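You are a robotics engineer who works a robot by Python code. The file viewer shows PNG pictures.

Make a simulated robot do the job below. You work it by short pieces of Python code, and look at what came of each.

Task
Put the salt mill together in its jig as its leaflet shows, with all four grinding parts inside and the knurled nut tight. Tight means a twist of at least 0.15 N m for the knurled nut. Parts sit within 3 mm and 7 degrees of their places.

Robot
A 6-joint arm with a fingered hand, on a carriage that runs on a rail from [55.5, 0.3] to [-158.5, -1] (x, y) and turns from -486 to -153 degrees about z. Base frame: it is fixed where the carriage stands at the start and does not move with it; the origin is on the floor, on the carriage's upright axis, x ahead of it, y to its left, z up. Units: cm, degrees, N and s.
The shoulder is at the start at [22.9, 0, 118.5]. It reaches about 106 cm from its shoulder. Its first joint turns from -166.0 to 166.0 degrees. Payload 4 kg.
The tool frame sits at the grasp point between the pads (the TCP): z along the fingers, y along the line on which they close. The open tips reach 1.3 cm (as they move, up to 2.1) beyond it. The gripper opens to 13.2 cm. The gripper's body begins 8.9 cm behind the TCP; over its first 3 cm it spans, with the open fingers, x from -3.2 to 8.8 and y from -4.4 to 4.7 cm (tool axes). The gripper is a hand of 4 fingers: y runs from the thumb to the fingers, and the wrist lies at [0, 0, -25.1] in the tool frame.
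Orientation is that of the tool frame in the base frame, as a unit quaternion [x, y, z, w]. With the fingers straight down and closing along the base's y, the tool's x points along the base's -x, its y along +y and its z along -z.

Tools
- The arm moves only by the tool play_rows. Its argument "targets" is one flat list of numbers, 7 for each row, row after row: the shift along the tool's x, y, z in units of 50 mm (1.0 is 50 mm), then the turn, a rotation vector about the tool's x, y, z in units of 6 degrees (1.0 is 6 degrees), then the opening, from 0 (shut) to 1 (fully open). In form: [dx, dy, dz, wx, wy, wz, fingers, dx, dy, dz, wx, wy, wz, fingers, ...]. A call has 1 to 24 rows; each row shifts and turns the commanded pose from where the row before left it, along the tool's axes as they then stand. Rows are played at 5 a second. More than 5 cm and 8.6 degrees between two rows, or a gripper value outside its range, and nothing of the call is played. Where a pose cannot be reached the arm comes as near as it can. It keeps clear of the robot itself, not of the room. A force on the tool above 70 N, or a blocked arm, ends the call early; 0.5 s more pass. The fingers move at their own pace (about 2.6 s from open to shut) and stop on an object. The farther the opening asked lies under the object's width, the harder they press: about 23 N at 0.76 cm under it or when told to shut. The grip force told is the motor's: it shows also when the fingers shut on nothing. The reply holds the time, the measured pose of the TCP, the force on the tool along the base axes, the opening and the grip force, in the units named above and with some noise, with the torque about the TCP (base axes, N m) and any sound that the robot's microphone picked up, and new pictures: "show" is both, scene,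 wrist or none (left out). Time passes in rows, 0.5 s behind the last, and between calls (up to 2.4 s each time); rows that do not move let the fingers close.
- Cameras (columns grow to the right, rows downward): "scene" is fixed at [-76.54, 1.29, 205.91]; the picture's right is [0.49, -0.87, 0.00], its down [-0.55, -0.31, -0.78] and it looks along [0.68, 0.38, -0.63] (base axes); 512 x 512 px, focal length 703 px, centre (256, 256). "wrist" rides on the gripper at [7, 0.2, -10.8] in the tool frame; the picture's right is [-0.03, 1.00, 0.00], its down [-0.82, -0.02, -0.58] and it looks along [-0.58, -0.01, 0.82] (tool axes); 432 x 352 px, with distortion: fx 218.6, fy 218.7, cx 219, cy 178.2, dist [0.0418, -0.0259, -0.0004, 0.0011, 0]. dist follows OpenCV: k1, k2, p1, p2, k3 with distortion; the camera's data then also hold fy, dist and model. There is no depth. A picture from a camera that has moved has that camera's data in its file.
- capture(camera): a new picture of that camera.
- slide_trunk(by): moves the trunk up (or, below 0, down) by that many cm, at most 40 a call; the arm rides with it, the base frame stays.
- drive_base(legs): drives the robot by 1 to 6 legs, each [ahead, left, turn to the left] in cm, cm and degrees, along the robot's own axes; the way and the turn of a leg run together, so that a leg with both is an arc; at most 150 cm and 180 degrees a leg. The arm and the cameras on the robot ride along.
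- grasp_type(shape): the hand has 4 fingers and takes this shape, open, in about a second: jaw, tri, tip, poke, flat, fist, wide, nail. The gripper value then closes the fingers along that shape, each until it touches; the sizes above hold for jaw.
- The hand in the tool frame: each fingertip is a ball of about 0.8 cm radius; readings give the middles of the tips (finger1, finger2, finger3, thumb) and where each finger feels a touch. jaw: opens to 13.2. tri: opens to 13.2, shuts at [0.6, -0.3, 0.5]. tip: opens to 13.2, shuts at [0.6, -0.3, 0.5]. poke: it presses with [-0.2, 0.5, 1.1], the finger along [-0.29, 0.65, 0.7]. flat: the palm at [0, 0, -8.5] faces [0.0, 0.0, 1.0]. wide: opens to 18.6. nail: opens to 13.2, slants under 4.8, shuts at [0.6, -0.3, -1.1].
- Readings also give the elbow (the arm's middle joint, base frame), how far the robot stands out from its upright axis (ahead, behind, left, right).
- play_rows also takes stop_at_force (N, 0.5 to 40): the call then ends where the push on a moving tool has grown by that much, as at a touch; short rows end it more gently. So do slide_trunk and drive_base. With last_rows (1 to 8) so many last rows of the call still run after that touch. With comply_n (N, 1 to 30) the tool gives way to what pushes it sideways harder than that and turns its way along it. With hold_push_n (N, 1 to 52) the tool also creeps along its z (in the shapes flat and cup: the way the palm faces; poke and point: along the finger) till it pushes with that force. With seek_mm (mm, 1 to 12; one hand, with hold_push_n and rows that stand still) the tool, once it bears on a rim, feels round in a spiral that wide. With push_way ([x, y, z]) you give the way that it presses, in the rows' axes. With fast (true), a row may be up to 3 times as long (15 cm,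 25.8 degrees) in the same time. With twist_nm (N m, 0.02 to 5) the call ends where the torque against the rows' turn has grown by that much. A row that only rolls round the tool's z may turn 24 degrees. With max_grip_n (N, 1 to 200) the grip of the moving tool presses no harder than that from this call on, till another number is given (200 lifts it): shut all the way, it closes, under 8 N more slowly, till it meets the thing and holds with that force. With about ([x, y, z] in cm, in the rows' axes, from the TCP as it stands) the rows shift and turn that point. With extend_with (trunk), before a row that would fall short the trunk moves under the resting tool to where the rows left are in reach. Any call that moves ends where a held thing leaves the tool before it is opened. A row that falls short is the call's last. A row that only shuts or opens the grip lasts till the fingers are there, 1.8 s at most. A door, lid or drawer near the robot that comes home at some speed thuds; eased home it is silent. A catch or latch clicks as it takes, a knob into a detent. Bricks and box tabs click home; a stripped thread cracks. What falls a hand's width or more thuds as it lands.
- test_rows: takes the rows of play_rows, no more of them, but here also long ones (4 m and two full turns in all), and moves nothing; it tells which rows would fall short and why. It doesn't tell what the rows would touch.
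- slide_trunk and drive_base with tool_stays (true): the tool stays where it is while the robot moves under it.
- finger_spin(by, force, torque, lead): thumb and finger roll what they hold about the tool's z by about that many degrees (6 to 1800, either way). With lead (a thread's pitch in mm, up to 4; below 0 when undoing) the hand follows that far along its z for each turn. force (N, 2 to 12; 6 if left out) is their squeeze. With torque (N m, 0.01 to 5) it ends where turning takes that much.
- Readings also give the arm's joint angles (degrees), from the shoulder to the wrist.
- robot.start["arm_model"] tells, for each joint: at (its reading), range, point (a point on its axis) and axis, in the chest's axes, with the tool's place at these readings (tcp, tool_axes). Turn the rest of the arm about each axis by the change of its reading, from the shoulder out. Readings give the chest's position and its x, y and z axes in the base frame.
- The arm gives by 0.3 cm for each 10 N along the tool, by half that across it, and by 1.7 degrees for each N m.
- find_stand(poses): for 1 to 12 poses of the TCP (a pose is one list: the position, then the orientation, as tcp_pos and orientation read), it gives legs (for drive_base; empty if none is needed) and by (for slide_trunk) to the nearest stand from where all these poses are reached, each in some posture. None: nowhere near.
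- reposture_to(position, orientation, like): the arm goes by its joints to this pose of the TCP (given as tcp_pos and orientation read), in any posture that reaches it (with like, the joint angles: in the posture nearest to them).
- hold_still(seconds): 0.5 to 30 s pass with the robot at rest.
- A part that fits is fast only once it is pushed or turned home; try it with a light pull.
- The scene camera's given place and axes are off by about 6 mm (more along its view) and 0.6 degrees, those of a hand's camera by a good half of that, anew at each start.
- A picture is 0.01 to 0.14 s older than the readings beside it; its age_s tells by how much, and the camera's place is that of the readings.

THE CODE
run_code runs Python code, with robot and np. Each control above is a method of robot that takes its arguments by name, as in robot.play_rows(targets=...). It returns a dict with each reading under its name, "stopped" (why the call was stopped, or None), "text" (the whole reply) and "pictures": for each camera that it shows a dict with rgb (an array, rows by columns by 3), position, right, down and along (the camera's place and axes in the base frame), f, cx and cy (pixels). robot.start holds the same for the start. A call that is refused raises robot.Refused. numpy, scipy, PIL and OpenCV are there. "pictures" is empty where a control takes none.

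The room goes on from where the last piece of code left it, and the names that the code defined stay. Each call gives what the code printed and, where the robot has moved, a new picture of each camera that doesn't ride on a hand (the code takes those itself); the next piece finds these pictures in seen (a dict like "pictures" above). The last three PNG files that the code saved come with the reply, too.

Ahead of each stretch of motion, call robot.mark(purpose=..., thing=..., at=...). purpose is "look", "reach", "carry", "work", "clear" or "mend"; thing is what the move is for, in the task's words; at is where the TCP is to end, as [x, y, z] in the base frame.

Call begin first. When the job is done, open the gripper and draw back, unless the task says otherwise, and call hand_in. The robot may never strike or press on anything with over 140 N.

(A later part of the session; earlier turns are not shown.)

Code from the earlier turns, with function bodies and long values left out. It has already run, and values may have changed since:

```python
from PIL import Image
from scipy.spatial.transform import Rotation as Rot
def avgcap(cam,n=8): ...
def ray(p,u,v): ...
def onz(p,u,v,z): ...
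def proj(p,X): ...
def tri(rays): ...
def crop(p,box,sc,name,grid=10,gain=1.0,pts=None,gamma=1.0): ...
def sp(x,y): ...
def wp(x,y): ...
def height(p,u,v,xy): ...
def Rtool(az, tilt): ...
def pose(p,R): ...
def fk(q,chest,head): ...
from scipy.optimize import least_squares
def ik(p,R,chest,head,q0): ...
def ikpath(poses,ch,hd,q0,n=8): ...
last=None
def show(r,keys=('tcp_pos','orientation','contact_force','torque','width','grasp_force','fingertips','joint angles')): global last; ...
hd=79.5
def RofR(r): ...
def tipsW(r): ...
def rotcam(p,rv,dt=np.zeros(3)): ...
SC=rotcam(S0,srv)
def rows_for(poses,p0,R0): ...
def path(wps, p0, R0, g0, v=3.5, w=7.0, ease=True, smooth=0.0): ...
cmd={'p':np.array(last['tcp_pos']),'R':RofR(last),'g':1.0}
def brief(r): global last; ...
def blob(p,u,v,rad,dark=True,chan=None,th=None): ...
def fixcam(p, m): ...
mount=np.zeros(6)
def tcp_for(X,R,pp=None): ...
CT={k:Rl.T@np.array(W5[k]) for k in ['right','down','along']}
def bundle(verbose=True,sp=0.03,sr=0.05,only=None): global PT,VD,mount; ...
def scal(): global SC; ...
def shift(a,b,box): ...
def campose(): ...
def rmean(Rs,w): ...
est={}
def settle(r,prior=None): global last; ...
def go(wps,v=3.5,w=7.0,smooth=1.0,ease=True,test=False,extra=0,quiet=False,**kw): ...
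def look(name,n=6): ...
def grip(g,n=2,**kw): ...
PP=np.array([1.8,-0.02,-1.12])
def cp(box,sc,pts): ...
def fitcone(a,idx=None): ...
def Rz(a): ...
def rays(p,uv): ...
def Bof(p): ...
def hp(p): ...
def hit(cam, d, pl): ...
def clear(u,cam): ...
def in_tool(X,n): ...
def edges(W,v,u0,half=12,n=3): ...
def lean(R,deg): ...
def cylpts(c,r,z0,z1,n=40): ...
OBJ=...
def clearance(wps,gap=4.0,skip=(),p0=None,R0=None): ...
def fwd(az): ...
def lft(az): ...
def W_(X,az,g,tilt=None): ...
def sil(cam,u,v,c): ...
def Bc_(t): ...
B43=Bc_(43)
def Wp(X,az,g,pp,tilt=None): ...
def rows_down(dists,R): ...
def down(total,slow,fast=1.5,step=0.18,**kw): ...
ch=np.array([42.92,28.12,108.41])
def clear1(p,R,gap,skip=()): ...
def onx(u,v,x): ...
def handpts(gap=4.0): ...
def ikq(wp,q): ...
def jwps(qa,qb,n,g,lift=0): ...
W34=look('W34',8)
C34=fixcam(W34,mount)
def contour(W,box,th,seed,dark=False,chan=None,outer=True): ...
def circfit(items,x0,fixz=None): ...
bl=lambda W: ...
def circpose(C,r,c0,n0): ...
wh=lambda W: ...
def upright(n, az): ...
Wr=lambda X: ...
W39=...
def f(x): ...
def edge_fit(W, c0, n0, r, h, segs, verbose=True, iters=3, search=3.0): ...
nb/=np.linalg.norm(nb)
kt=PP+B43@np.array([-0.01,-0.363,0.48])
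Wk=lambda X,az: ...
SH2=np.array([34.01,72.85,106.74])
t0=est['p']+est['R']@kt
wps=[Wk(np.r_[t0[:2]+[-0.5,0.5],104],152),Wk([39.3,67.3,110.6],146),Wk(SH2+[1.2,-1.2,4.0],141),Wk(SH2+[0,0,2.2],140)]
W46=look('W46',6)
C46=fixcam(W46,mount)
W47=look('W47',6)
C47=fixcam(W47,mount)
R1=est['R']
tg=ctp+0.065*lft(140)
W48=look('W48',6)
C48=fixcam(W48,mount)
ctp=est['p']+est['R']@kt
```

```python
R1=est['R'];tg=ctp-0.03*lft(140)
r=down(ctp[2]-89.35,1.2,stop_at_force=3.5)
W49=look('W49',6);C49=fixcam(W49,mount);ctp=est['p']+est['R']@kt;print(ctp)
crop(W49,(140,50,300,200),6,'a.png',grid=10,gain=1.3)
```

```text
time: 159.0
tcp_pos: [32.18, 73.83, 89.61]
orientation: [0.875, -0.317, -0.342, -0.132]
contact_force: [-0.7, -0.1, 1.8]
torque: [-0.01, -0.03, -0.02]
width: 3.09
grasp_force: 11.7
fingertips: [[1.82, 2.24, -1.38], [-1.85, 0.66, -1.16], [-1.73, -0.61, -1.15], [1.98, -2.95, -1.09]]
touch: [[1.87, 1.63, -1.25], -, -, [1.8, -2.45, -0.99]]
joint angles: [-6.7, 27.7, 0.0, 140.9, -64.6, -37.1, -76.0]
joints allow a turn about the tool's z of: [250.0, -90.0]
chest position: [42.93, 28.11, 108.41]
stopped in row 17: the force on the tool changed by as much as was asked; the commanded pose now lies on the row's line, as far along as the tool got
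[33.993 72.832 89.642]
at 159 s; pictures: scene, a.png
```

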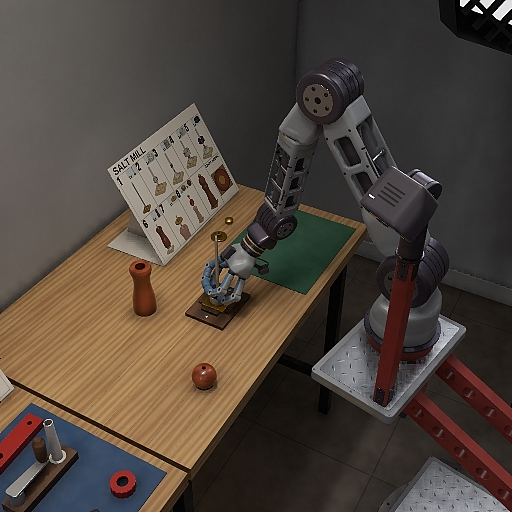

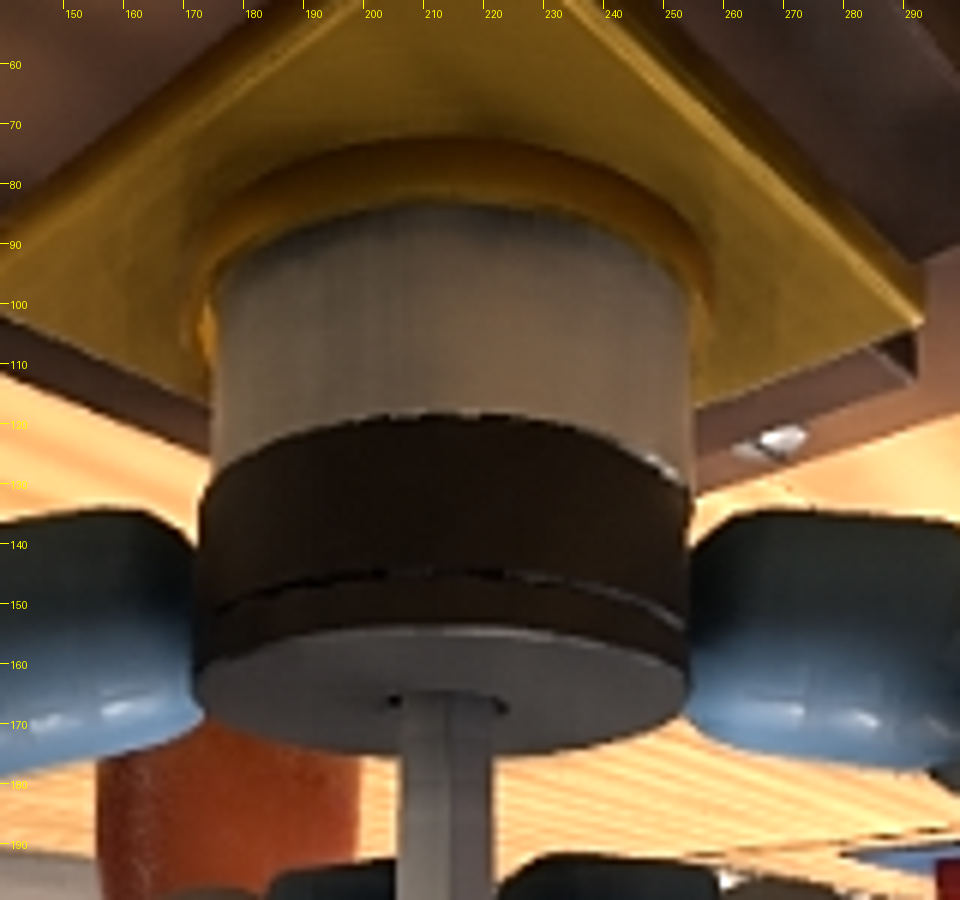

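```python
def red(W):
    a=W['rgb'];return a[...,0]/(a[...,1]+8)
def row_edges(W,v,u0,u1,th):
    g=red(W)[v,u0:u1];i=np.nonzero(g>th)[0]
    a,b=i[0],i[-1]
    return u0+a-(g[a]-th)/(g[a]-g[a-1]),u0+b+(g[b]-th)/(g[b]-g[b+1])
print(row_edges(W34,280,200,274+6,1.35),row_edges(W46,85,150,203,1.6),row_edges(W39,80,150,203,1.6))
X,e=tri([ray(C46,179.0,121.5),ray(SC,139.6,265.8)]);print(X,e)
def f(x): return [sil(C34,214.5,278,x)+sil(C34,276,278,x),sil(C46,165.6,85,x)+sil(C46,194.2,85,x),sil(SC,139.7,266,x)*2*.5]
s=least_squares(f,[24,88.4]);print(s.x,s.fun);BODY=s.x
prof=[]
for v,ul in [(140,211),(160,211.3),(180,212.5),(195,216),(210,219),(225,220.8),(235,221),(245,221),(255,219.8),(265,217.2),(272,215.3),(278,214.4),(284,215),(290,217.5)]:
    o,d=ray(C34,ul,v);t=((BODY-o[:2])@d[:2])/(d[:2]@d[:2]);print(round((o+t*d)[2],2),round(sil(C34,ul,v,BODY),2))
print('top',height(C46,179,121.5,BODY),height(C34,246,298.7,np.r_[BODY,0]-1.9*fwd(146)))
print('top hole r',sil(C46,169.5,121.5,BODY))
crop(W46,(150,60,215,135),12,'a.png',grid=5)
```

```text
(np.float64(215.74733054193797), np.float64(273.9390942642171)) (np.float64(170.07066795740562), np.float64(194.04599982941704)) (np.float64(170.22556943423953), np.float64(194.21866686351223))
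[24.186 88.438 97.774] [np.float64(0.06684199930138945), np.float64(0.06684199930136614)]
[24.172 88.352] [-0.102  0.099 -0.06 ]
83.99 2.85
86.08 2.83
88.09 2.73
89.55 2.4
90.97 2.13
92.35 1.99
93.25 1.98
94.13 2.0
94.98 2.12
95.82 2.36
96.39 2.54
96.87 2.62
97.36 2.57
97.84 2.36
top [24.192 88.367 97.742] [25.677 87.189 97.993]
top hole r 1.3074546928623783
at 159 s; pictures: a.png
```

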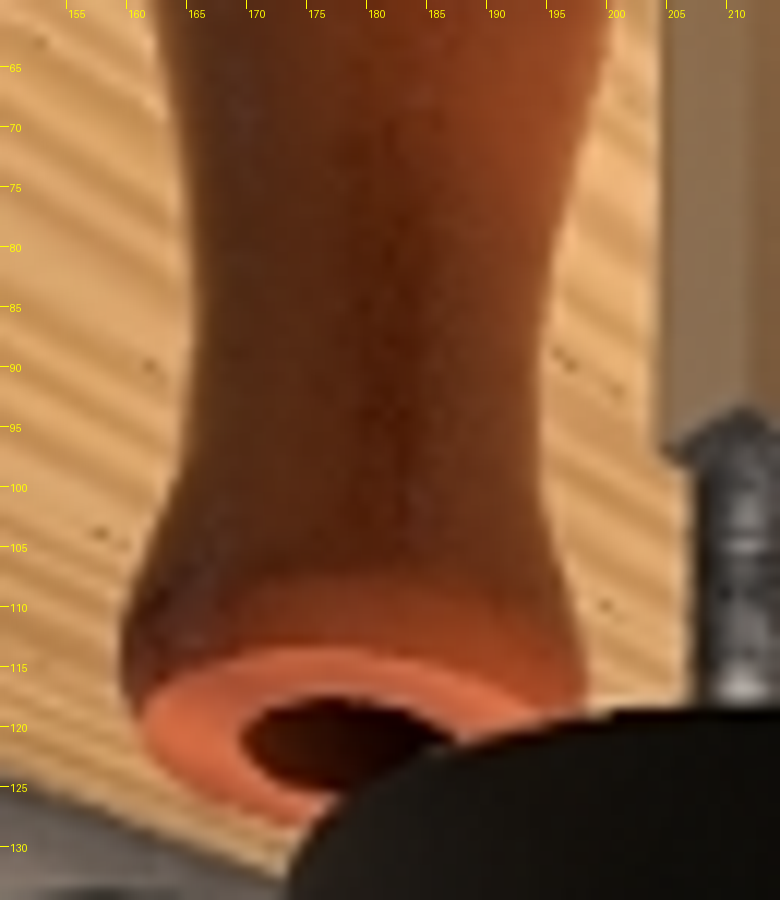

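```python
BODY=np.array([24.17,88.38]);OBJ.pop('black',None);OBJ['body']=(BODY,2.85,97.95);OBJ['stack']=([33.99,72.8],2.1,89.7)
pn=est['p']+est['R']@PP
wA=W_(np.r_[pn[:2],111.5]-1.5*fwd(140),140,0.8)
AZV=105
wB=(np.r_[BODY,104.5],Rtool(AZV,0),0.42)
qA=ikq(wA,[-7,0,0,132,-115,-37,-14]);qB=ikq(wB,[-27,40,0,88,0,52,-80]);print(qA,qB)
mid=jwps(qA,qB,16,0.42)
mid=[(p,R,0.8+(0.42-0.8)*min(1,(i+1)/11)) for i,(p,R,g) in enumerate(mid)]
for p,R,g in mid[1::2]: print(p,np.degrees(np.arccos(np.clip(-R[2,2],-1,1))).round(0))
w1=[(est['p']+[0,0,2],est['R'],1.0),wA]
clearance(w1+mid,gap=9,skip=('stack','jig'))
go(w1+mid,v=3.8,w=7.5,smooth=0.8,test=True)
```

```text
[  -4.558   -2.317    0.     131.482 -119.983  -40.708   -9.98 ] [-27.791  34.17    0.     79.79   -0.005  66.044 -87.712]
[ 34.628  82.605 115.148] 51.0
[ 36.97   90.006 117.43 ] 56.0
[ 39.399  94.899 118.007] 57.0
[ 40.84   97.329 116.634] 53.0
[ 40.334  97.531 113.651] 44.0
[ 37.3    95.843 109.893] 32.0
[ 31.715  92.654 106.479] 17.0
[ 24.17  88.38 104.5 ] 0.0
{'shaft': 1.2, 'body': 6.6, 'head': 14.5, 'table': 4.8, 'leaf': 9.7}
NOT PLAYED 24 every row is in reach
fingertips at the last pose, as now bent (base frame): [[22.5, 86.0, 105.9], [23.1, 89.9, 105.8], [24.3, 90.2, 105.8], [27.5, 87.3, 105.7]]
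at 159 s; pictures: scene
```

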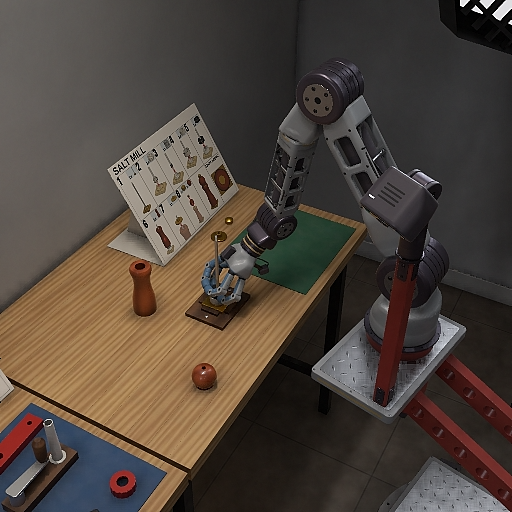

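```python
def flipwps(qa,qb,n,posfn,gfn):
    out=[];x=qa[[0,1,3]].copy()
    for s in np.linspace(0,1,n+1)[1:]:
        q=qa+(qb-qa)*s
        def f(x):
            qq=q.copy();qq[[0,1,3]]=x;return fk(qq,ch,hd)[0]-posfn(s)
        x=least_squares(f,x).x;q[[0,1,3]]=x;p,R,_=fk(q,ch,hd);out.append((p,R,gfn(s)));print(q.round(0),p.round(1)) if len(out)%3==0 else None
    return out
pa,pb=wA[0],wB[0]
mid=flipwps(qA,qB,18,lambda s:pa+(pb-pa)*s+np.array([3,5,5.5])*np.sin(np.pi*s),lambda s:0.8+(0.42-0.8)*min(1,s*1.5))
clearance(w1+mid,gap=9,skip=('stack','jig'))
ps=path(w1+mid,est['p'],est['R'],1,v=3.9,w=7.8,smooth=.8);print(len(ps))
print(robot.test_rows(targets=sum(rows_for(ps,est['p'],est['R'])[:24],[]))['text'])
```

```text
[ -10.   -3.    0.  133. -100.  -23.  -23.] [ 33.3  78.  113.4]
[-19.   0.   0. 129. -80.  -5. -36.] [ 32.9  82.4 114.2]
[-26.   6.   0. 122. -60.  13. -49.] [ 31.7  85.7 113.7]
[-31.  13.   0. 110. -40.  30. -62.] [ 29.8  87.6 111.7]
[-31.  23.   0.  95. -20.  48. -75.] [ 27.2  88.3 108.5]
[-28.  34.   0.  80.  -0.  66. -88.] [ 24.2  88.4 104.5]
{'shaft': 1.2, 'body': 7.1, 'head': 14.5, 'table': 4.8, 'leaf': 16.6}
20
every row is in reach
fingertips at the last pose, as now bent (base frame): [[22.5, 86.0, 105.9], [23.1, 89.9, 105.8], [24.3, 90.2, 105.8], [27.5, 87.3, 105.7]]
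at 159 s; pictures: scene
```

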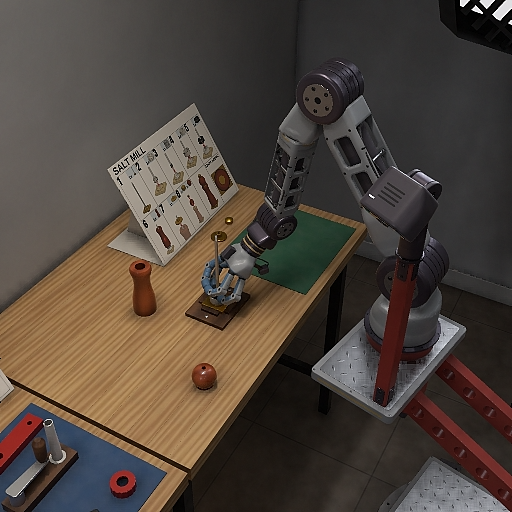

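```python
robot.mark(purpose='clear',thing='black retainer',at=list(wA[0]))
r=robot.grasp_type(shape='tip');cmd['g']=1.0;settle(r,(est['p'],est['R']));print(r['width'],r['fingertips'],r.get('touch'))
W50=look('W50',4);crop(W50,(140,50,300,200),5,'b.png',grid=10,gain=1.3)
robot.mark(purpose='reach',thing='mill body',at=list(np.r_[BODY,97.0]))
if r['width']>10:
    r=go(w1+mid,v=3.7,w=7.5,smooth=0.8,extra=1)
    W51=look('W51',8);C51=fixcam(W51,mount)
    crop(W51,(0,0,432,352),3,'a.png',grid=20,gain=1.1,pts=proj(C51,np.r_[cylpts(BODY,1.15,97.9,97.9,20),cylpts(BODY,2.55,96.9,96.9),cylpts(BODY,2.8,84.03,84.03)]))
```

```text
12.41 [[1.78, 7.28, 0.47], [-1.79, 7.1, 0.61], [-1.76, -7.0, 0.67], [1.85, -7.03, 0.6]] None
NOT PLAYED 22 would fall short: row 12, 13, 14, 15, 16, 17, 18, 19, 20, 21 (row 12: the arm can't take that pose from this posture; short by 1.3 cm and 4.0 degrees; another posture of the arm reaches the last pose; with extend_with the robot looks for a place from which the rows are in reach)
fingertips at the last pose, as now bent (base frame): [[17.5, 84.7, 104.1], [16.7, 88.2, 104.0], [30.8, 92.0, 104.0], [31.7, 88.4, 104.0]]
at 160 s; pictures: scene, b.png, a.png
```

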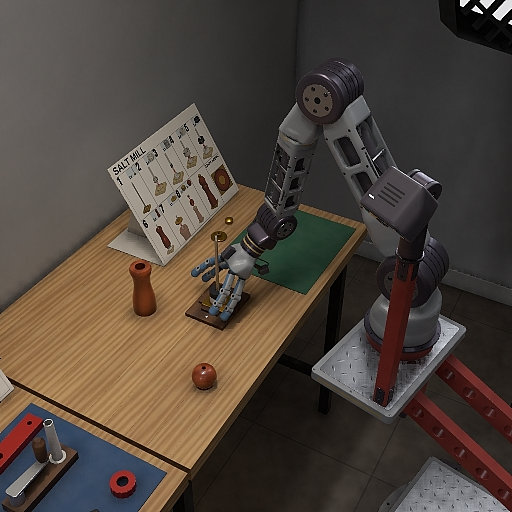

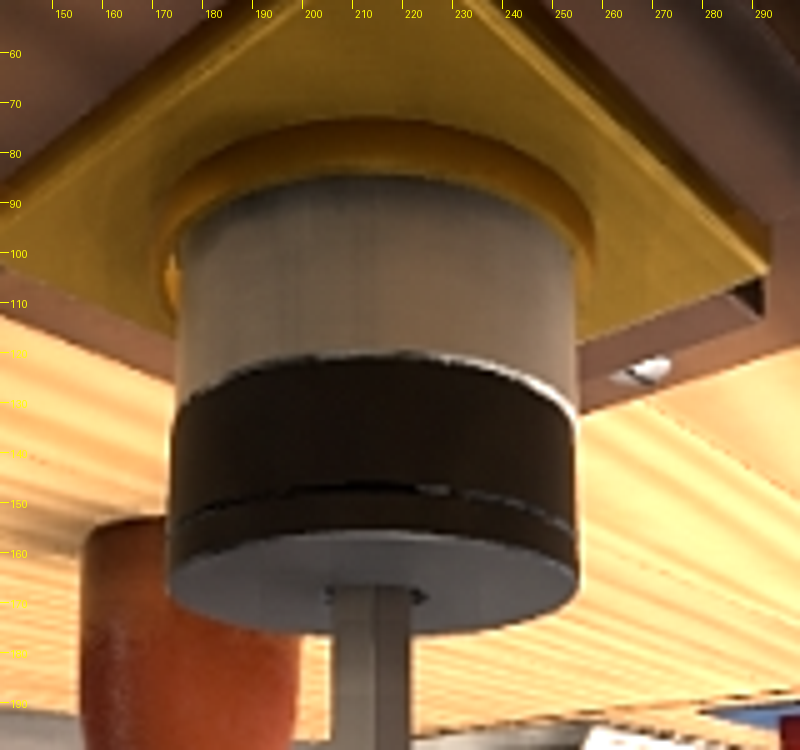

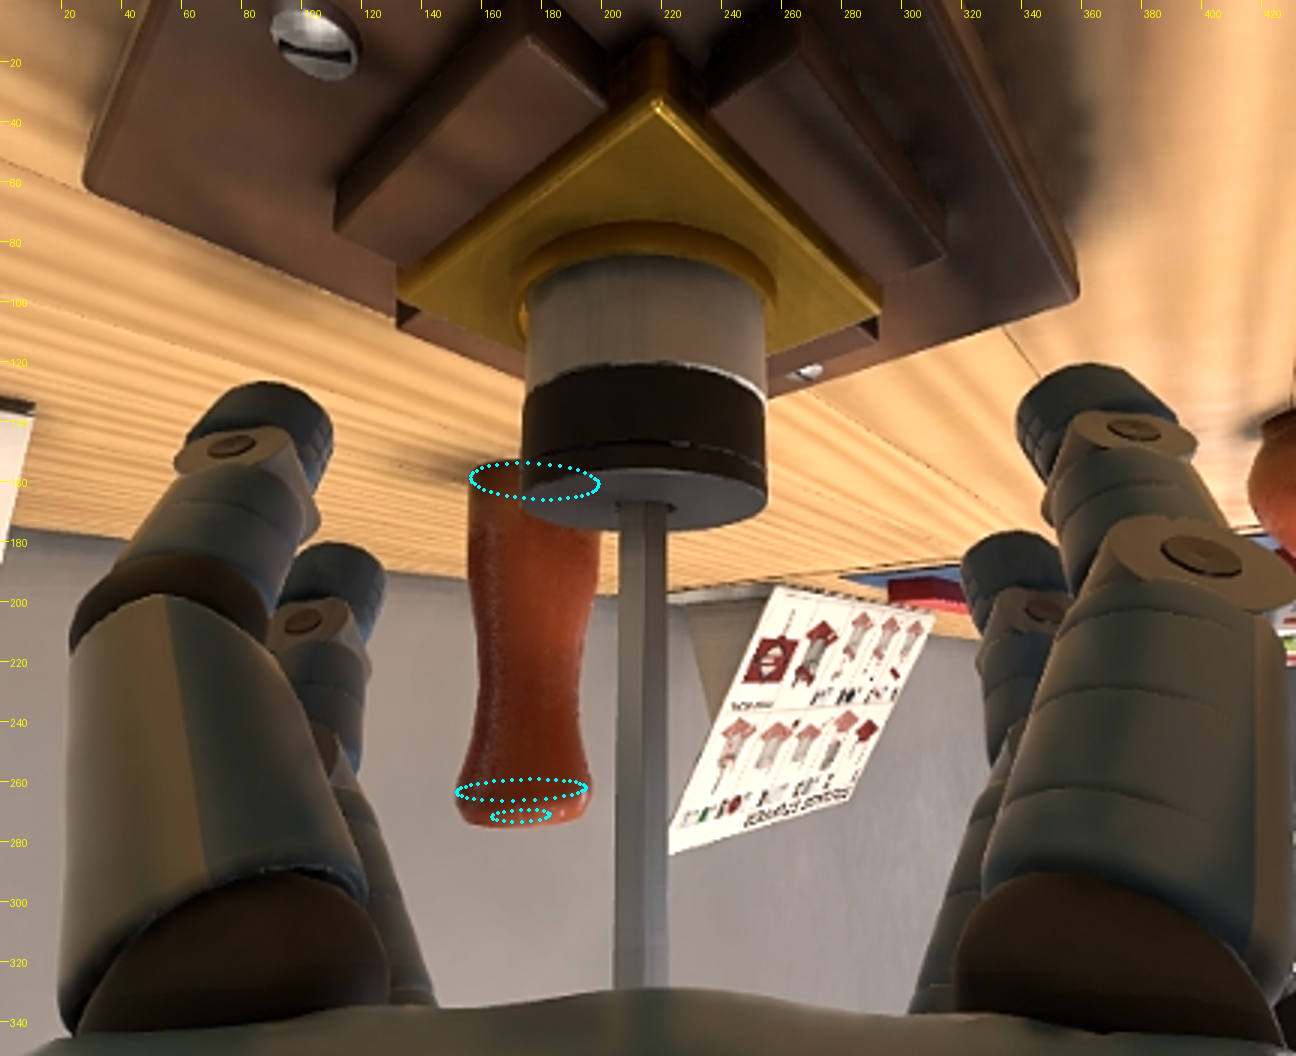

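```python
def playposes(ps,test=False,quiet=False,**kw):
    rows=rows_for(ps,est['p'],est['R']);t=robot.test_rows(targets=sum(rows,[]))['text']
    if test or not t.startswith('every row is in reach'): print('NOT PLAYED',len(rows),t[:150]);return t
    r=robot.play_rows(targets=sum(rows,[]),**kw);cmd.update(p=ps[-1][0],R=ps[-1][1],g=ps[-1][2])
    settle(r,None if r['stopped'] else ps[-1])
    if not quiet: brief(r)
    print('est-target',est['p']-ps[-1][0]);return r
for v,w in [(3.9,7.8),(3.8,7.6),(4.0,8.0),(4.2,8.2),(3.6,7.0),(3.5,7.3),(3.9,7.2),(3.4,6.8)]:
    ps=path(w1+mid,est['p'],est['R'],1,v=v,w=w,smooth=.8)
    q=np.array(last['joint angles']);q5=[]
    ref=[qA+(qB-qA)*s for s in np.linspace(0,1,40)]
    for p,R,g in ps:
        q,e=ik(p,R,ch,hd,q);q5.append(q[5])
    t=robot.test_rows(targets=sum(rows_for(ps,est['p'],est['R'])[:24],[]))['text']
    print(v,w,len(ps),np.sort(np.abs(q5))[:2].round(1),t[:40].replace('\n',' '))
```

```text
3.9 7.8 20 [ 1.3 10.3] every row is in reach fingertips at the 
3.8 7.6 20 [ 1.3 10.3] every row is in reach fingertips at the 
4.0 8.0 19 [4.1 8. ] every row is in reach fingertips at the 
4.2 8.2 19 [3.4 8.6] every row is in reach fingertips at the 
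3.6 7.0 22 [0.9 9.4] every row is in reach fingertips at the 
3.5 7.3 21 [4.8 6.3] every row is in reach fingertips at the 
3.9 7.2 21 [2.4 8.2] every row is in reach fingertips at the 
3.4 6.8 22 [ 0.1 10.2] every row is in reach fingertips at the
at 160 s; pictures: scene
```

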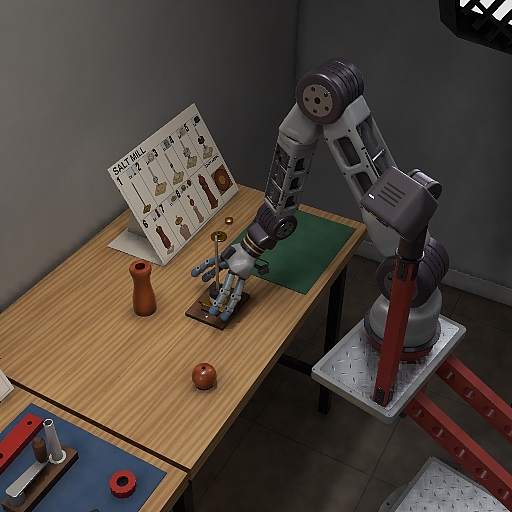

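```python
ps=path(w1+mid,est['p'],est['R'],1,v=3.5,w=7.3,smooth=.8)
r=playposes(ps+[ps[-1]])
W51=look('W51',8);C51=fixcam(W51,mount)
crop(W51,(0,0,432,352),3,'a.png',grid=20,gain=1.1,pts=proj(C51,np.r_[cylpts(BODY,1.15,97.9,97.9,20),cylpts(BODY,2.55,96.9,96.9),cylpts(BODY,2.8,84.03,84.03)]))
```

```text
time: 162.9
tcp_pos: [32.62, 83.12, 114.3]
orientation: [0.801, -0.417, -0.271, -0.333]
contact_force: [-0.1, 0.3, -0.4]
torque: [-0.02, 0.01, 0.0]
width: 7.82
grasp_force: 4.0
fingertips: [[1.82, 4.55, 0.47], [-1.83, 4.52, 0.46], [-1.77, -4.64, 0.43], [1.89, -4.74, 0.49]]
joint angles: [-20.3, 1.0, 0.0, 128.2, -86.6, -1.4, -27.8]
out of reach, approached as far as the arm can: row 12 (row 12: the arm can't take that pose from this posture; short by 1.1 cm and 4.0 degrees)
joints allow a turn about the tool's z of: [250.0, -220.0]
chest position: [42.93, 28.12, 108.41]
est-target [ 8.452 -5.184  9.738]
at 163 s; pictures: scene, a.png
```

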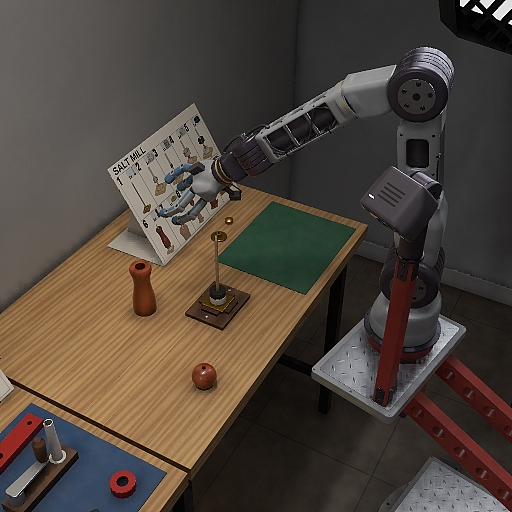

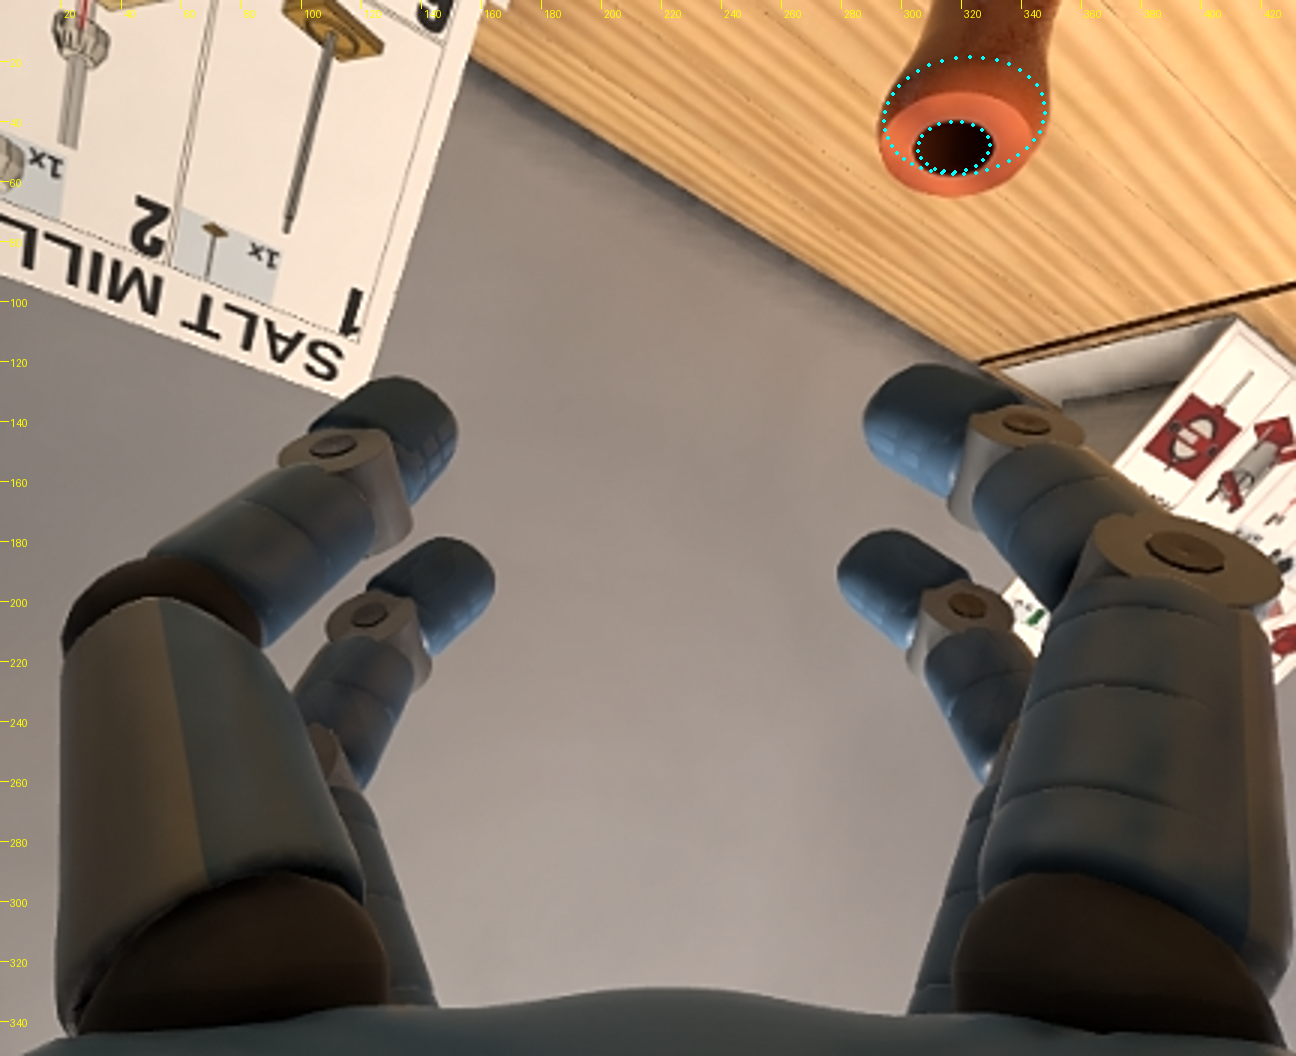

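```python
q0=np.array(last['joint angles']);pm,Rm,_=fk(q0,ch,hd)
dp=est['p']-pm;dR=est['R']@Rm.T;print(dp,np.degrees(Rot.from_matrix(dR).as_rotvec()))
q1=q0.copy();q1[5]=5.5;q2=q0.copy();q2[5]=12;q2[4]+=3;q2[6]-=2;q2[0]-=1.5;q2[1]+=1
ps=[]
for q in (q1,q2):
    p,R,_=fk(q,ch,hd);ps.append((p+dp,dR@R,0.55))
pa=ps[-1][0];print(pa)
mid=flipwps(q2,qB,10,lambda s:pa+(pb-pa)*s+np.array([0,1,2])*np.sin(np.pi*s),lambda s:0.55-0.13*min(1,s*1.5))
tail=path(mid,ps[-1][0],ps[-1][1],0.55,v=3.0,w=7.0,ease=False,smooth=.5)
n=len(tail);last2=path([tail[-1]],tail[-2][0],tail[-2][1],tail[-2][2],v=1.2,w=3,ease=False)
ps=ps+tail[:-1]+last2
r=playposes(ps+[ps[-1]])
W52=look('W52',8);C52=fixcam(W52,mount)
crop(W52,(0,0,432,352),3,'a.png',grid=20,gain=1.1,pts=proj(C52,np.r_[cylpts(BODY,1.15,97.9,97.9,20),cylpts(BODY,2.55,96.9,96.9),cylpts(BODY,2.8,84.03,84.03)]))
```

```text
[-0.173  0.085  0.017] [ 0.004 -0.059  0.116]
[ 37.023  83.344 113.138]
[-30.   9.   0. 117. -59.  28. -47.] [ 33.2  85.7 112.2]
[-33.  19.   0. 102. -33.  44. -65.] [ 29.3  87.3 109.9]
[-30.  30.   0.  85.  -8.  61. -82.] [ 25.5  88.2 106. ]
time: 166.2
tcp_pos: [24.19, 88.24, 104.63]
orientation: [0.793, -0.609, -0.001, 0.002]
contact_force: [0.2, 0.6, 1.9]
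torque: [0.02, 0.01, -0.03]
width: 5.63
grasp_force: 0.1
fingertips: [[1.8, 3.56, 0.42], [-1.8, 3.59, 0.55], [-1.82, -3.61, 0.55], [1.95, -3.59, 0.52]]
joint angles: [-27.6, 34.0, 0.0, 80.0, 0.3, 66.0, -87.9]
joints allow a turn about the tool's z of: [260.0, -80.0]
chest position: [42.93, 28.12, 108.41]
est-target [-0.05  -0.047  0.035]
at 166 s; pictures: scene, a.png
```

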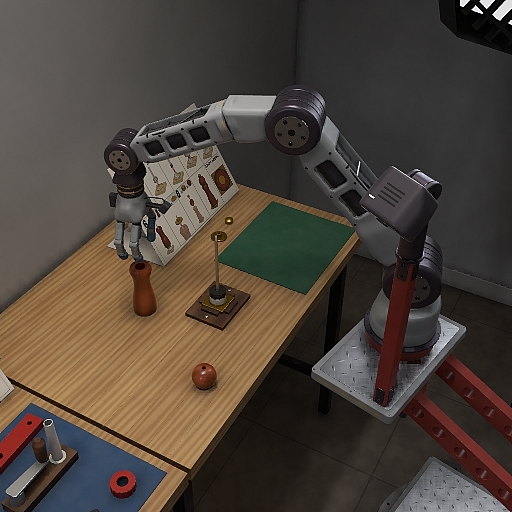

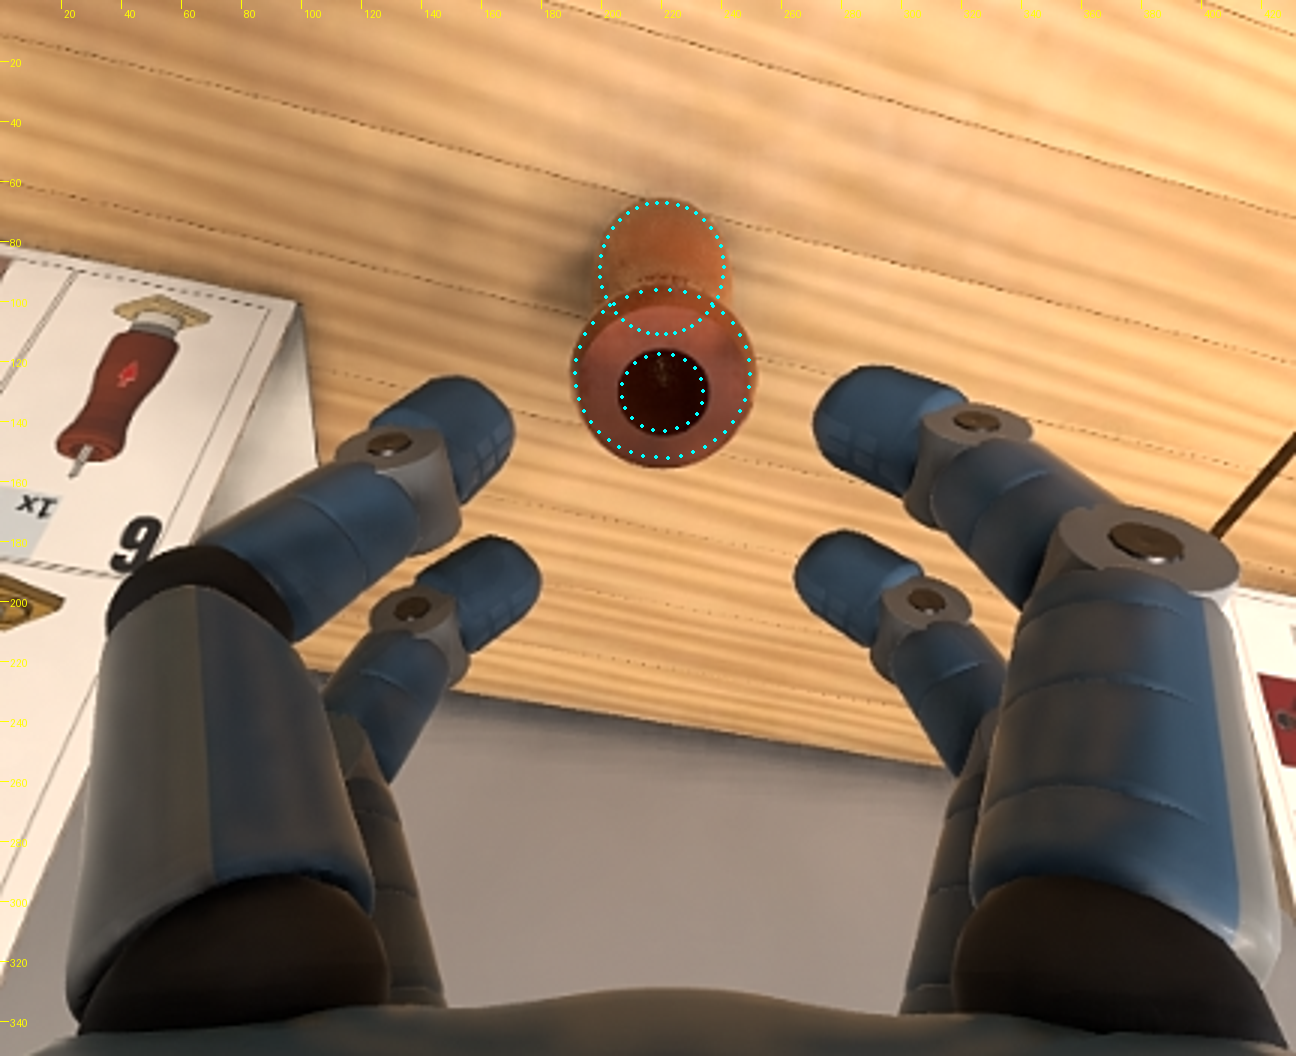

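```python
hb,Ch=blob(W52,220.5,135,19,th=55);print(circfit([(C52,Ch[::4])],[24.17,88.38,97.9,1.2],97.9))
Rv=Rtool(AZV,0)
r=go([(np.r_[BODY,97.0],Rv,0.40)],v=1.6,quiet=True)
W53=look('W53',4)
r=grip(0.0,n=7,max_grip_n=16)
W54=look('W54',4)
o=Image.new('RGB',(1440,900))
for i,W in enumerate((W53,W54)): o.paste(crop(W,(148,50,292,230),5,None,grid=10,gain=1.2),(720*i,0))
o.save('a.png')
```

```text
(array([24.137, 88.4  , 97.9  ,  1.31 ]), np.float64(0.012273788124010131))
rows 7 | stopped None | est-target [-0.002  0.002 -0.052] rot [-0.047  0.093 -0.018] | pinch at [24.655 86.65  98.069]
time: 170.5
tcp_pos: [24.22, 88.35, 96.8]
orientation: [0.793, -0.609, -0.001, 0.002]
contact_force: [-0.7, 0.4, -0.2]
mean force: [-0.07, 0.04, -0.13]
torque: [0.02, -0.01, -0.03]
width: 3.32
grasp_force: 11.5
fingertips: [[1.84, 2.47, 0.45], [-1.78, 2.56, 0.53], [-1.82, -2.16, 0.55], [1.93, -2.31, 0.54]]
touch: [[1.57, 2.08, 0.35], [-1.46, 2.07, 0.38], [-1.63, -1.82, 0.35], [1.64, -1.82, 0.48]]
joint angles: [-27.5, 38.3, 0.0, 84.8, 0.3, 56.9, -88.0]
joints allow a turn about the tool's z of: [260.0, -80.0]
chest position: [42.93, 28.12, 108.41]
at 171 s; pictures: scene, a.png
```

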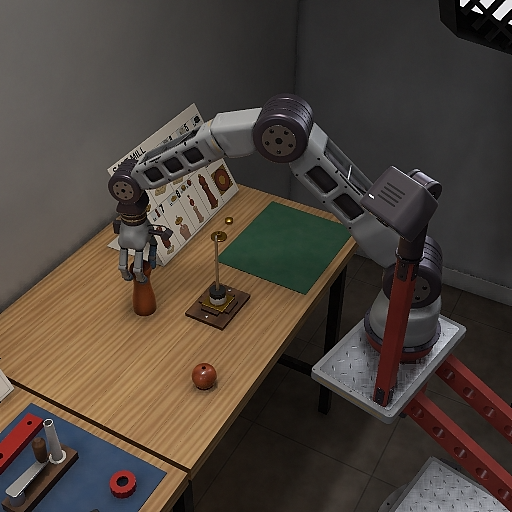

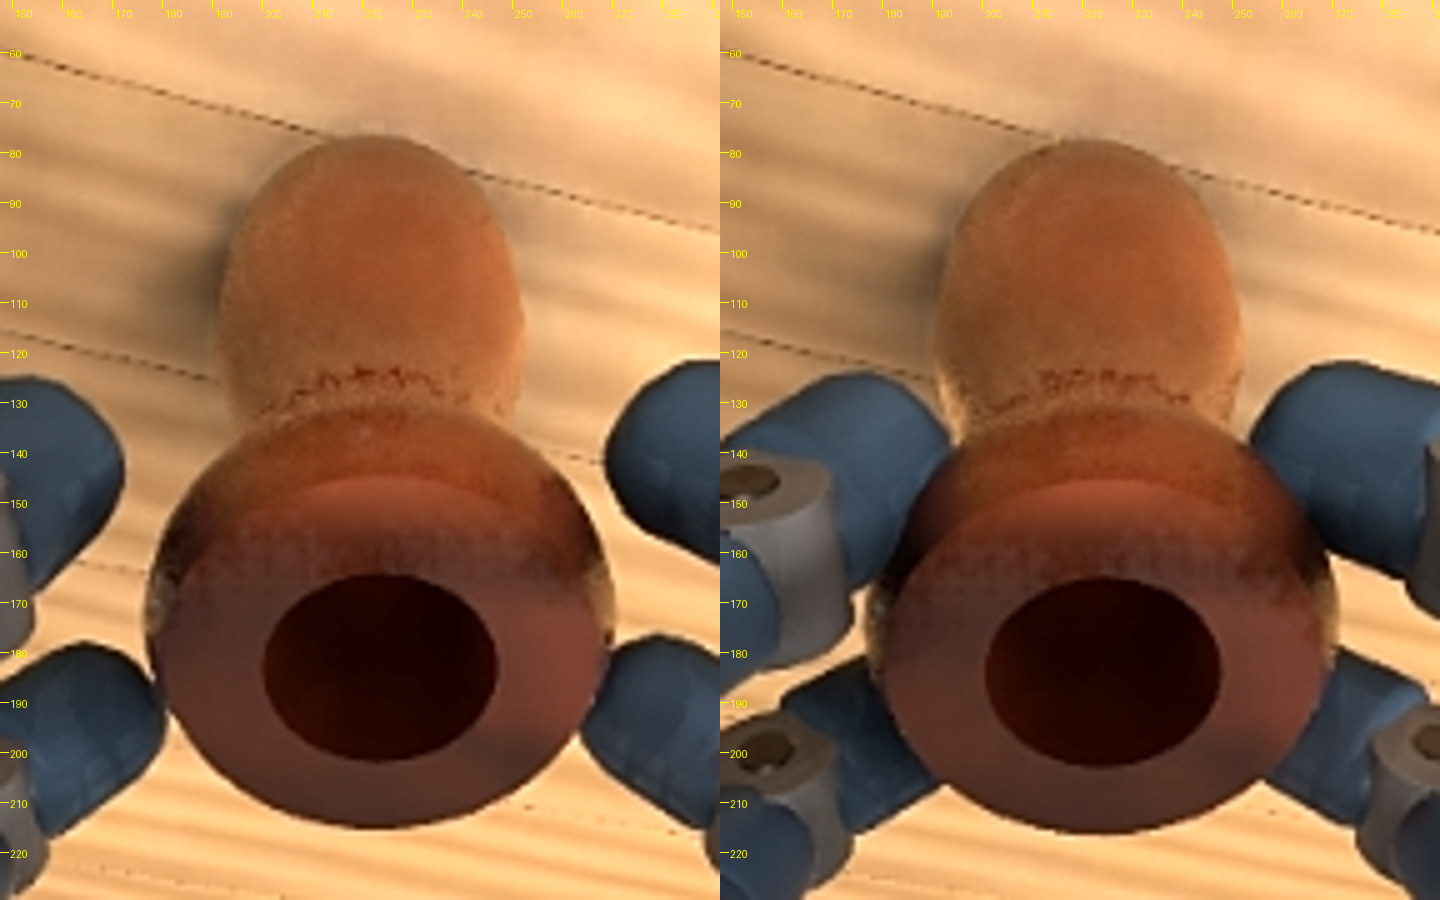

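```python
robot.mark(purpose='carry',thing='mill body',at=[34.0,72.8,99.1])
r=go([(est['p']+[0,0,2.5],est['R'],0)],v=0.9,extra=2)
W55=look('W55',8)
ct=fixcam(CT,mount)
def bodypose(W,verbose=True):
    hb,Ch=blob(W,223.5,186,30,th=42)
    c,n,e=circpose(Ch[::4],1.31,np.array([0,0,-1.0]),np.array([0,0,-1.]))
    if verbose: print('top',c,'axis',n,e)
    return c,n,Ch
for W in (W53,W54,W55): c,n,Ch=bodypose(W)
print('world',W53['R'].T@(np.array([24.14,88.4,97.9])-W53['tcp']))
crop(W55,(148,50,292,230),6,'a.png',grid=10,gain=1.2,pts=np.r_[Ch[::12],proj(ct,[[2.8*np.cos(a),2.8*np.sin(a)+0.03,12.9] for a in np.linspace(-1.7,1.7,24)])])
```

```text
time: 172.0
tcp_pos: [24.15, 88.37, 99.41]
orientation: [0.793, -0.609, -0.001, 0.002]
contact_force: [0.1, 0.1, -0.3]
mean force: [-0.28, -0.3, -1.18]
torque: [0.0, 0.01, 0.01]
width: 3.31
grasp_force: 15.9
fingertips: [[1.74, 2.52, 0.4], [-1.78, 2.36, 0.4], [-1.82, -2.16, 0.55], [1.92, -2.11, 0.52]]
touch: [[1.58, 2.09, 0.31], [-1.47, 2.01, 0.28], [-1.53, -1.88, 0.43], [1.63, -1.85, 0.43]]
joint angles: [-27.6, 36.7, 0.0, 83.5, 0.3, 59.8, -87.9]
joints allow a turn about the tool's z of: [260.0, -80.0]
chest position: [42.93, 28.12, 108.41]
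rows 7 | stopped None | est-target [-0.026  0.013 -0.031] rot [0.002 0.034 0.009] | pinch at [ 24.629  86.661 100.504]
top [-0.006  0.098 -0.924] axis [ 0.072 -0.011 -0.997] 1.4017658282631373
top [ 0.018  0.117 -1.039] axis [ 0.08  -0.036 -0.996] 1.8661250184045637
top [ 0.054  0.069 -1.116] axis [ 0.084 -0.041 -0.996] 1.5395545912248993
world [-0.024  0.025 -0.952]
at 172 s; pictures: scene, a.png
```

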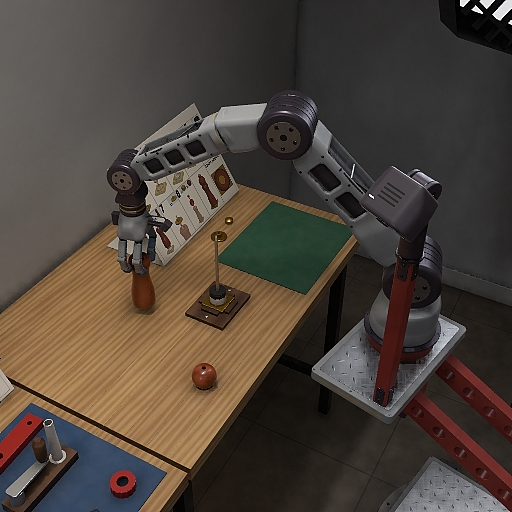

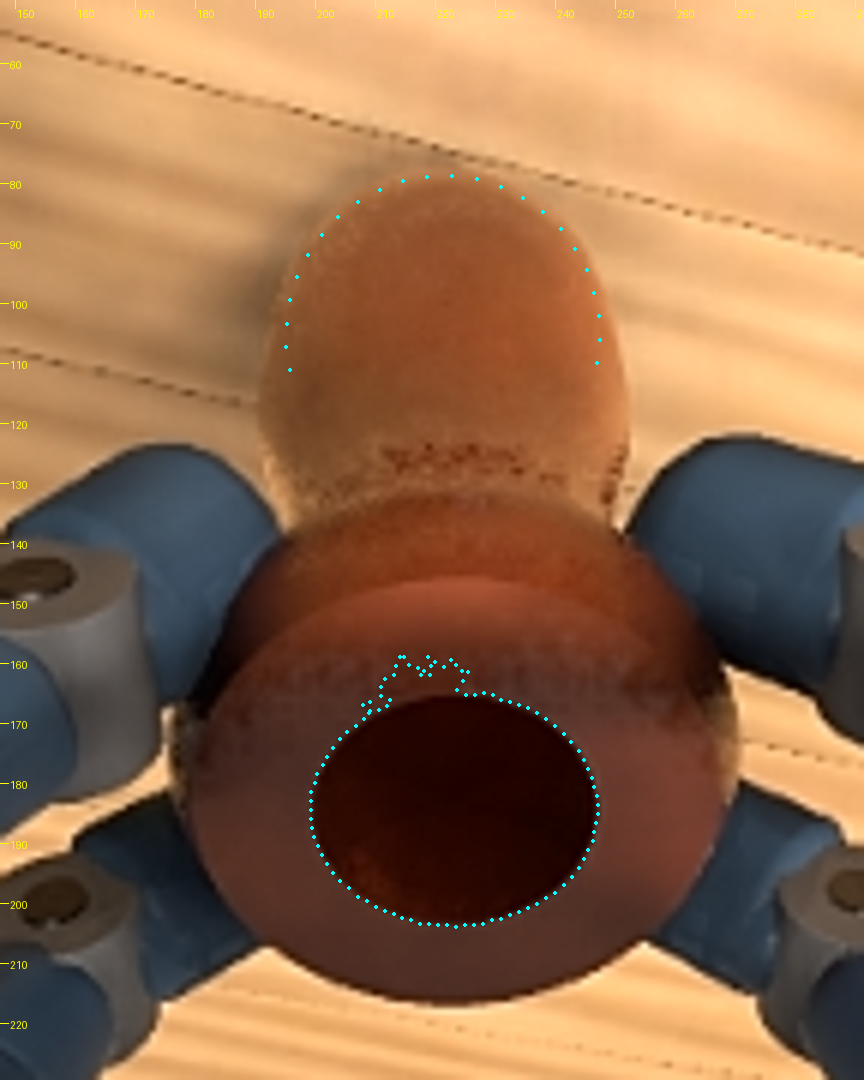

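```python
bt=np.array([-0.02,0.03,-1.05]);bb=np.array([-0.16,0.03,12.85])
ax=(bt-bb)/np.linalg.norm(bt-bb)
Rb=upright(ax,112);print(Rb[:,2])
SHB=np.array([34.0,72.82])
Wb=lambda X:(tcp_for(X,Rb,bb),Rb,0)
b0=est['p']+est['R']@bb
wps=[(est['p']+[0,0,14],est['R'],0),Wb(np.r_[b0[:2]+[2,-3.5],108.8]),Wb(np.r_[SHB+[-2,3],109.2]),Wb(np.r_[SHB,108.2])]
r=go(wps,v=2.6,w=4,smooth=0.9,extra=1,quiet=True)
W56=look('W56',4)
crop(W56,(120,20,320,230),4,'a.png',grid=10,gain=1.2,pts=proj(fixcam(W56,mount),cylpts(SHB,2.27,86.23,86.23)))
print(last['text'])
```

```text
[ 0.004 -0.009 -1.   ]
rows 18 | stopped None | est-target [-0.036 -0.025  0.037] rot [-0.052 -0.153 -0.041] | pinch at [ 34.687  71.127 122.229]
time: 176.1
tcp_pos: [33.94, 72.66, 121.13]
orientation: [0.828, -0.56, 0.008, 0.002]
contact_force: [0.3, -0.5, -1.3]
torque: [-0.01, -0.01, 0.01]
width: 3.28
grasp_force: 16.1
shape: tip
fingertips: [[1.74, 2.52, 0.4], [-1.78, 2.36, 0.4], [-1.82, -2.16, 0.55], [1.92, -2.11, 0.52]]
touch: [[1.62, 1.97, 0.3], [-1.51, 1.99, 0.24], [-1.63, -1.81, 0.43], [1.58, -1.79, 0.35]]
joint angles: [-21.9, 5.7, 0.0, 96.4, -0.5, 78.7, -100.4]
elbow: [41.17, 36.01, 150.18]
joints allow a turn about the tool's z of: [270.0, -70.0]
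trunk travel left (down, up): [-40.0, 22.9]
robot x, y, heading: [37.72, 0.29, 79.5]
stands out: [76.3, 53.9, 217.8, 42.5]
chest position: [42.93, 28.12, 108.41]
chest axes: [[0.1813, 0.9834, 0.0], [-0.9834, 0.1813, 0.0], [0.0, 0.0, 1.0]]
at 176 s; pictures: scene, a.png
```

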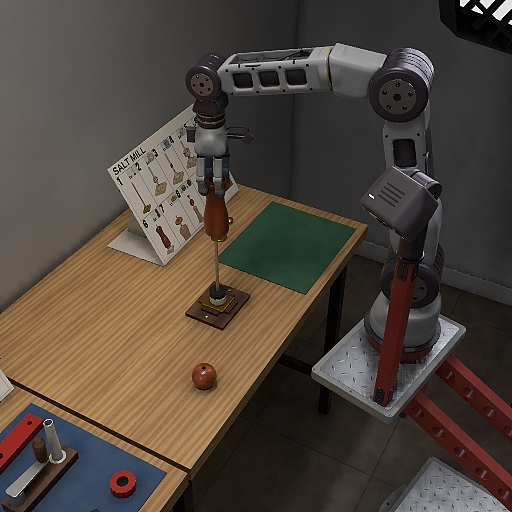

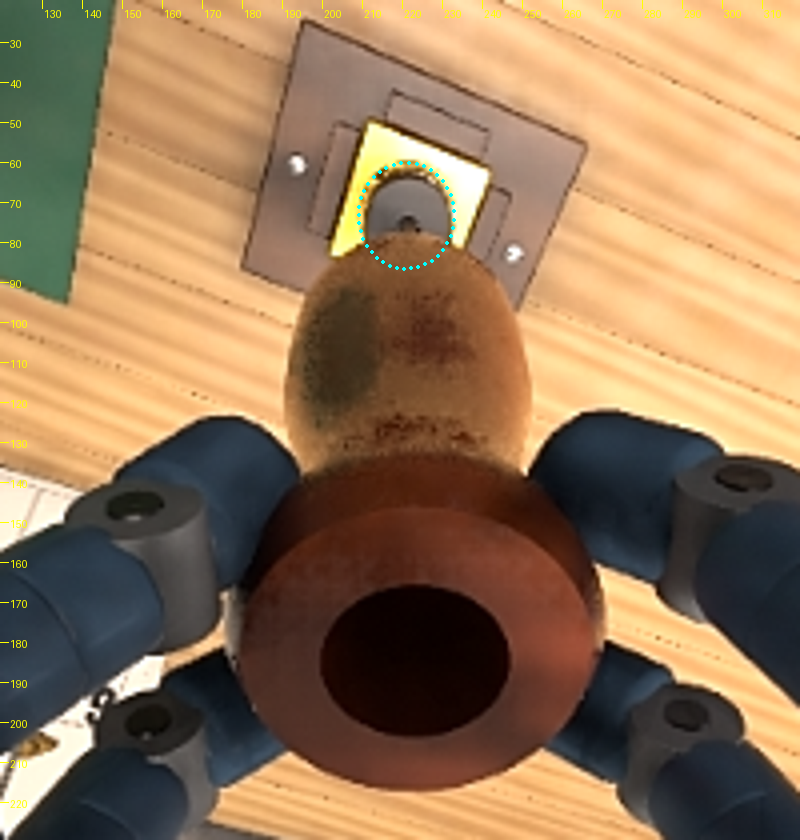

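```python
r=go([Wb(np.r_[SHB,90.7])],v=1.9,extra=1)
W57=look('W57',8);C57=fixcam(W57,mount);b0=est['p']+est['R']@bb;print(b0)
crop(W57,(170,40,270,130),10,'a.png',grid=5,gain=1.0,pts=proj(C57,np.r_[cylpts(SHB,2.27,86.23,86.23),cylpts(b0,2.85,b0[2],b0[2])]))
```

```text
time: 179.0
tcp_pos: [34.15, 72.82, 103.57]
orientation: [0.829, -0.559, 0.005, 0.0]
contact_force: [0.5, -0.1, -1.7]
torque: [0.05, -0.03, -0.03]
width: 3.24
grasp_force: 16.0
fingertips: [[1.74, 2.34, 0.41], [-1.78, 2.36, 0.4], [-1.82, -2.16, 0.55], [1.92, -2.11, 0.52]]
touch: [[1.62, 1.99, 0.37], [-1.5, 2.04, 0.27], [-1.64, -1.77, 0.35], [1.56, -1.79, 0.4]]
joint angles: [-21.7, 13.3, 0.0, 114.9, -0.4, 52.2, -100.5]
joints allow a turn about the tool's z of: [270.0, -70.0]
chest position: [42.93, 28.12, 108.41]
rows 12 | stopped None | est-target [ 0.03   0.028 -0.034] rot [ 0.095 -0.088 -0.013] | pinch at [ 34.755  71.178 104.653]
[34.049 72.869 90.666]
at 179 s; pictures: scene, a.png
```

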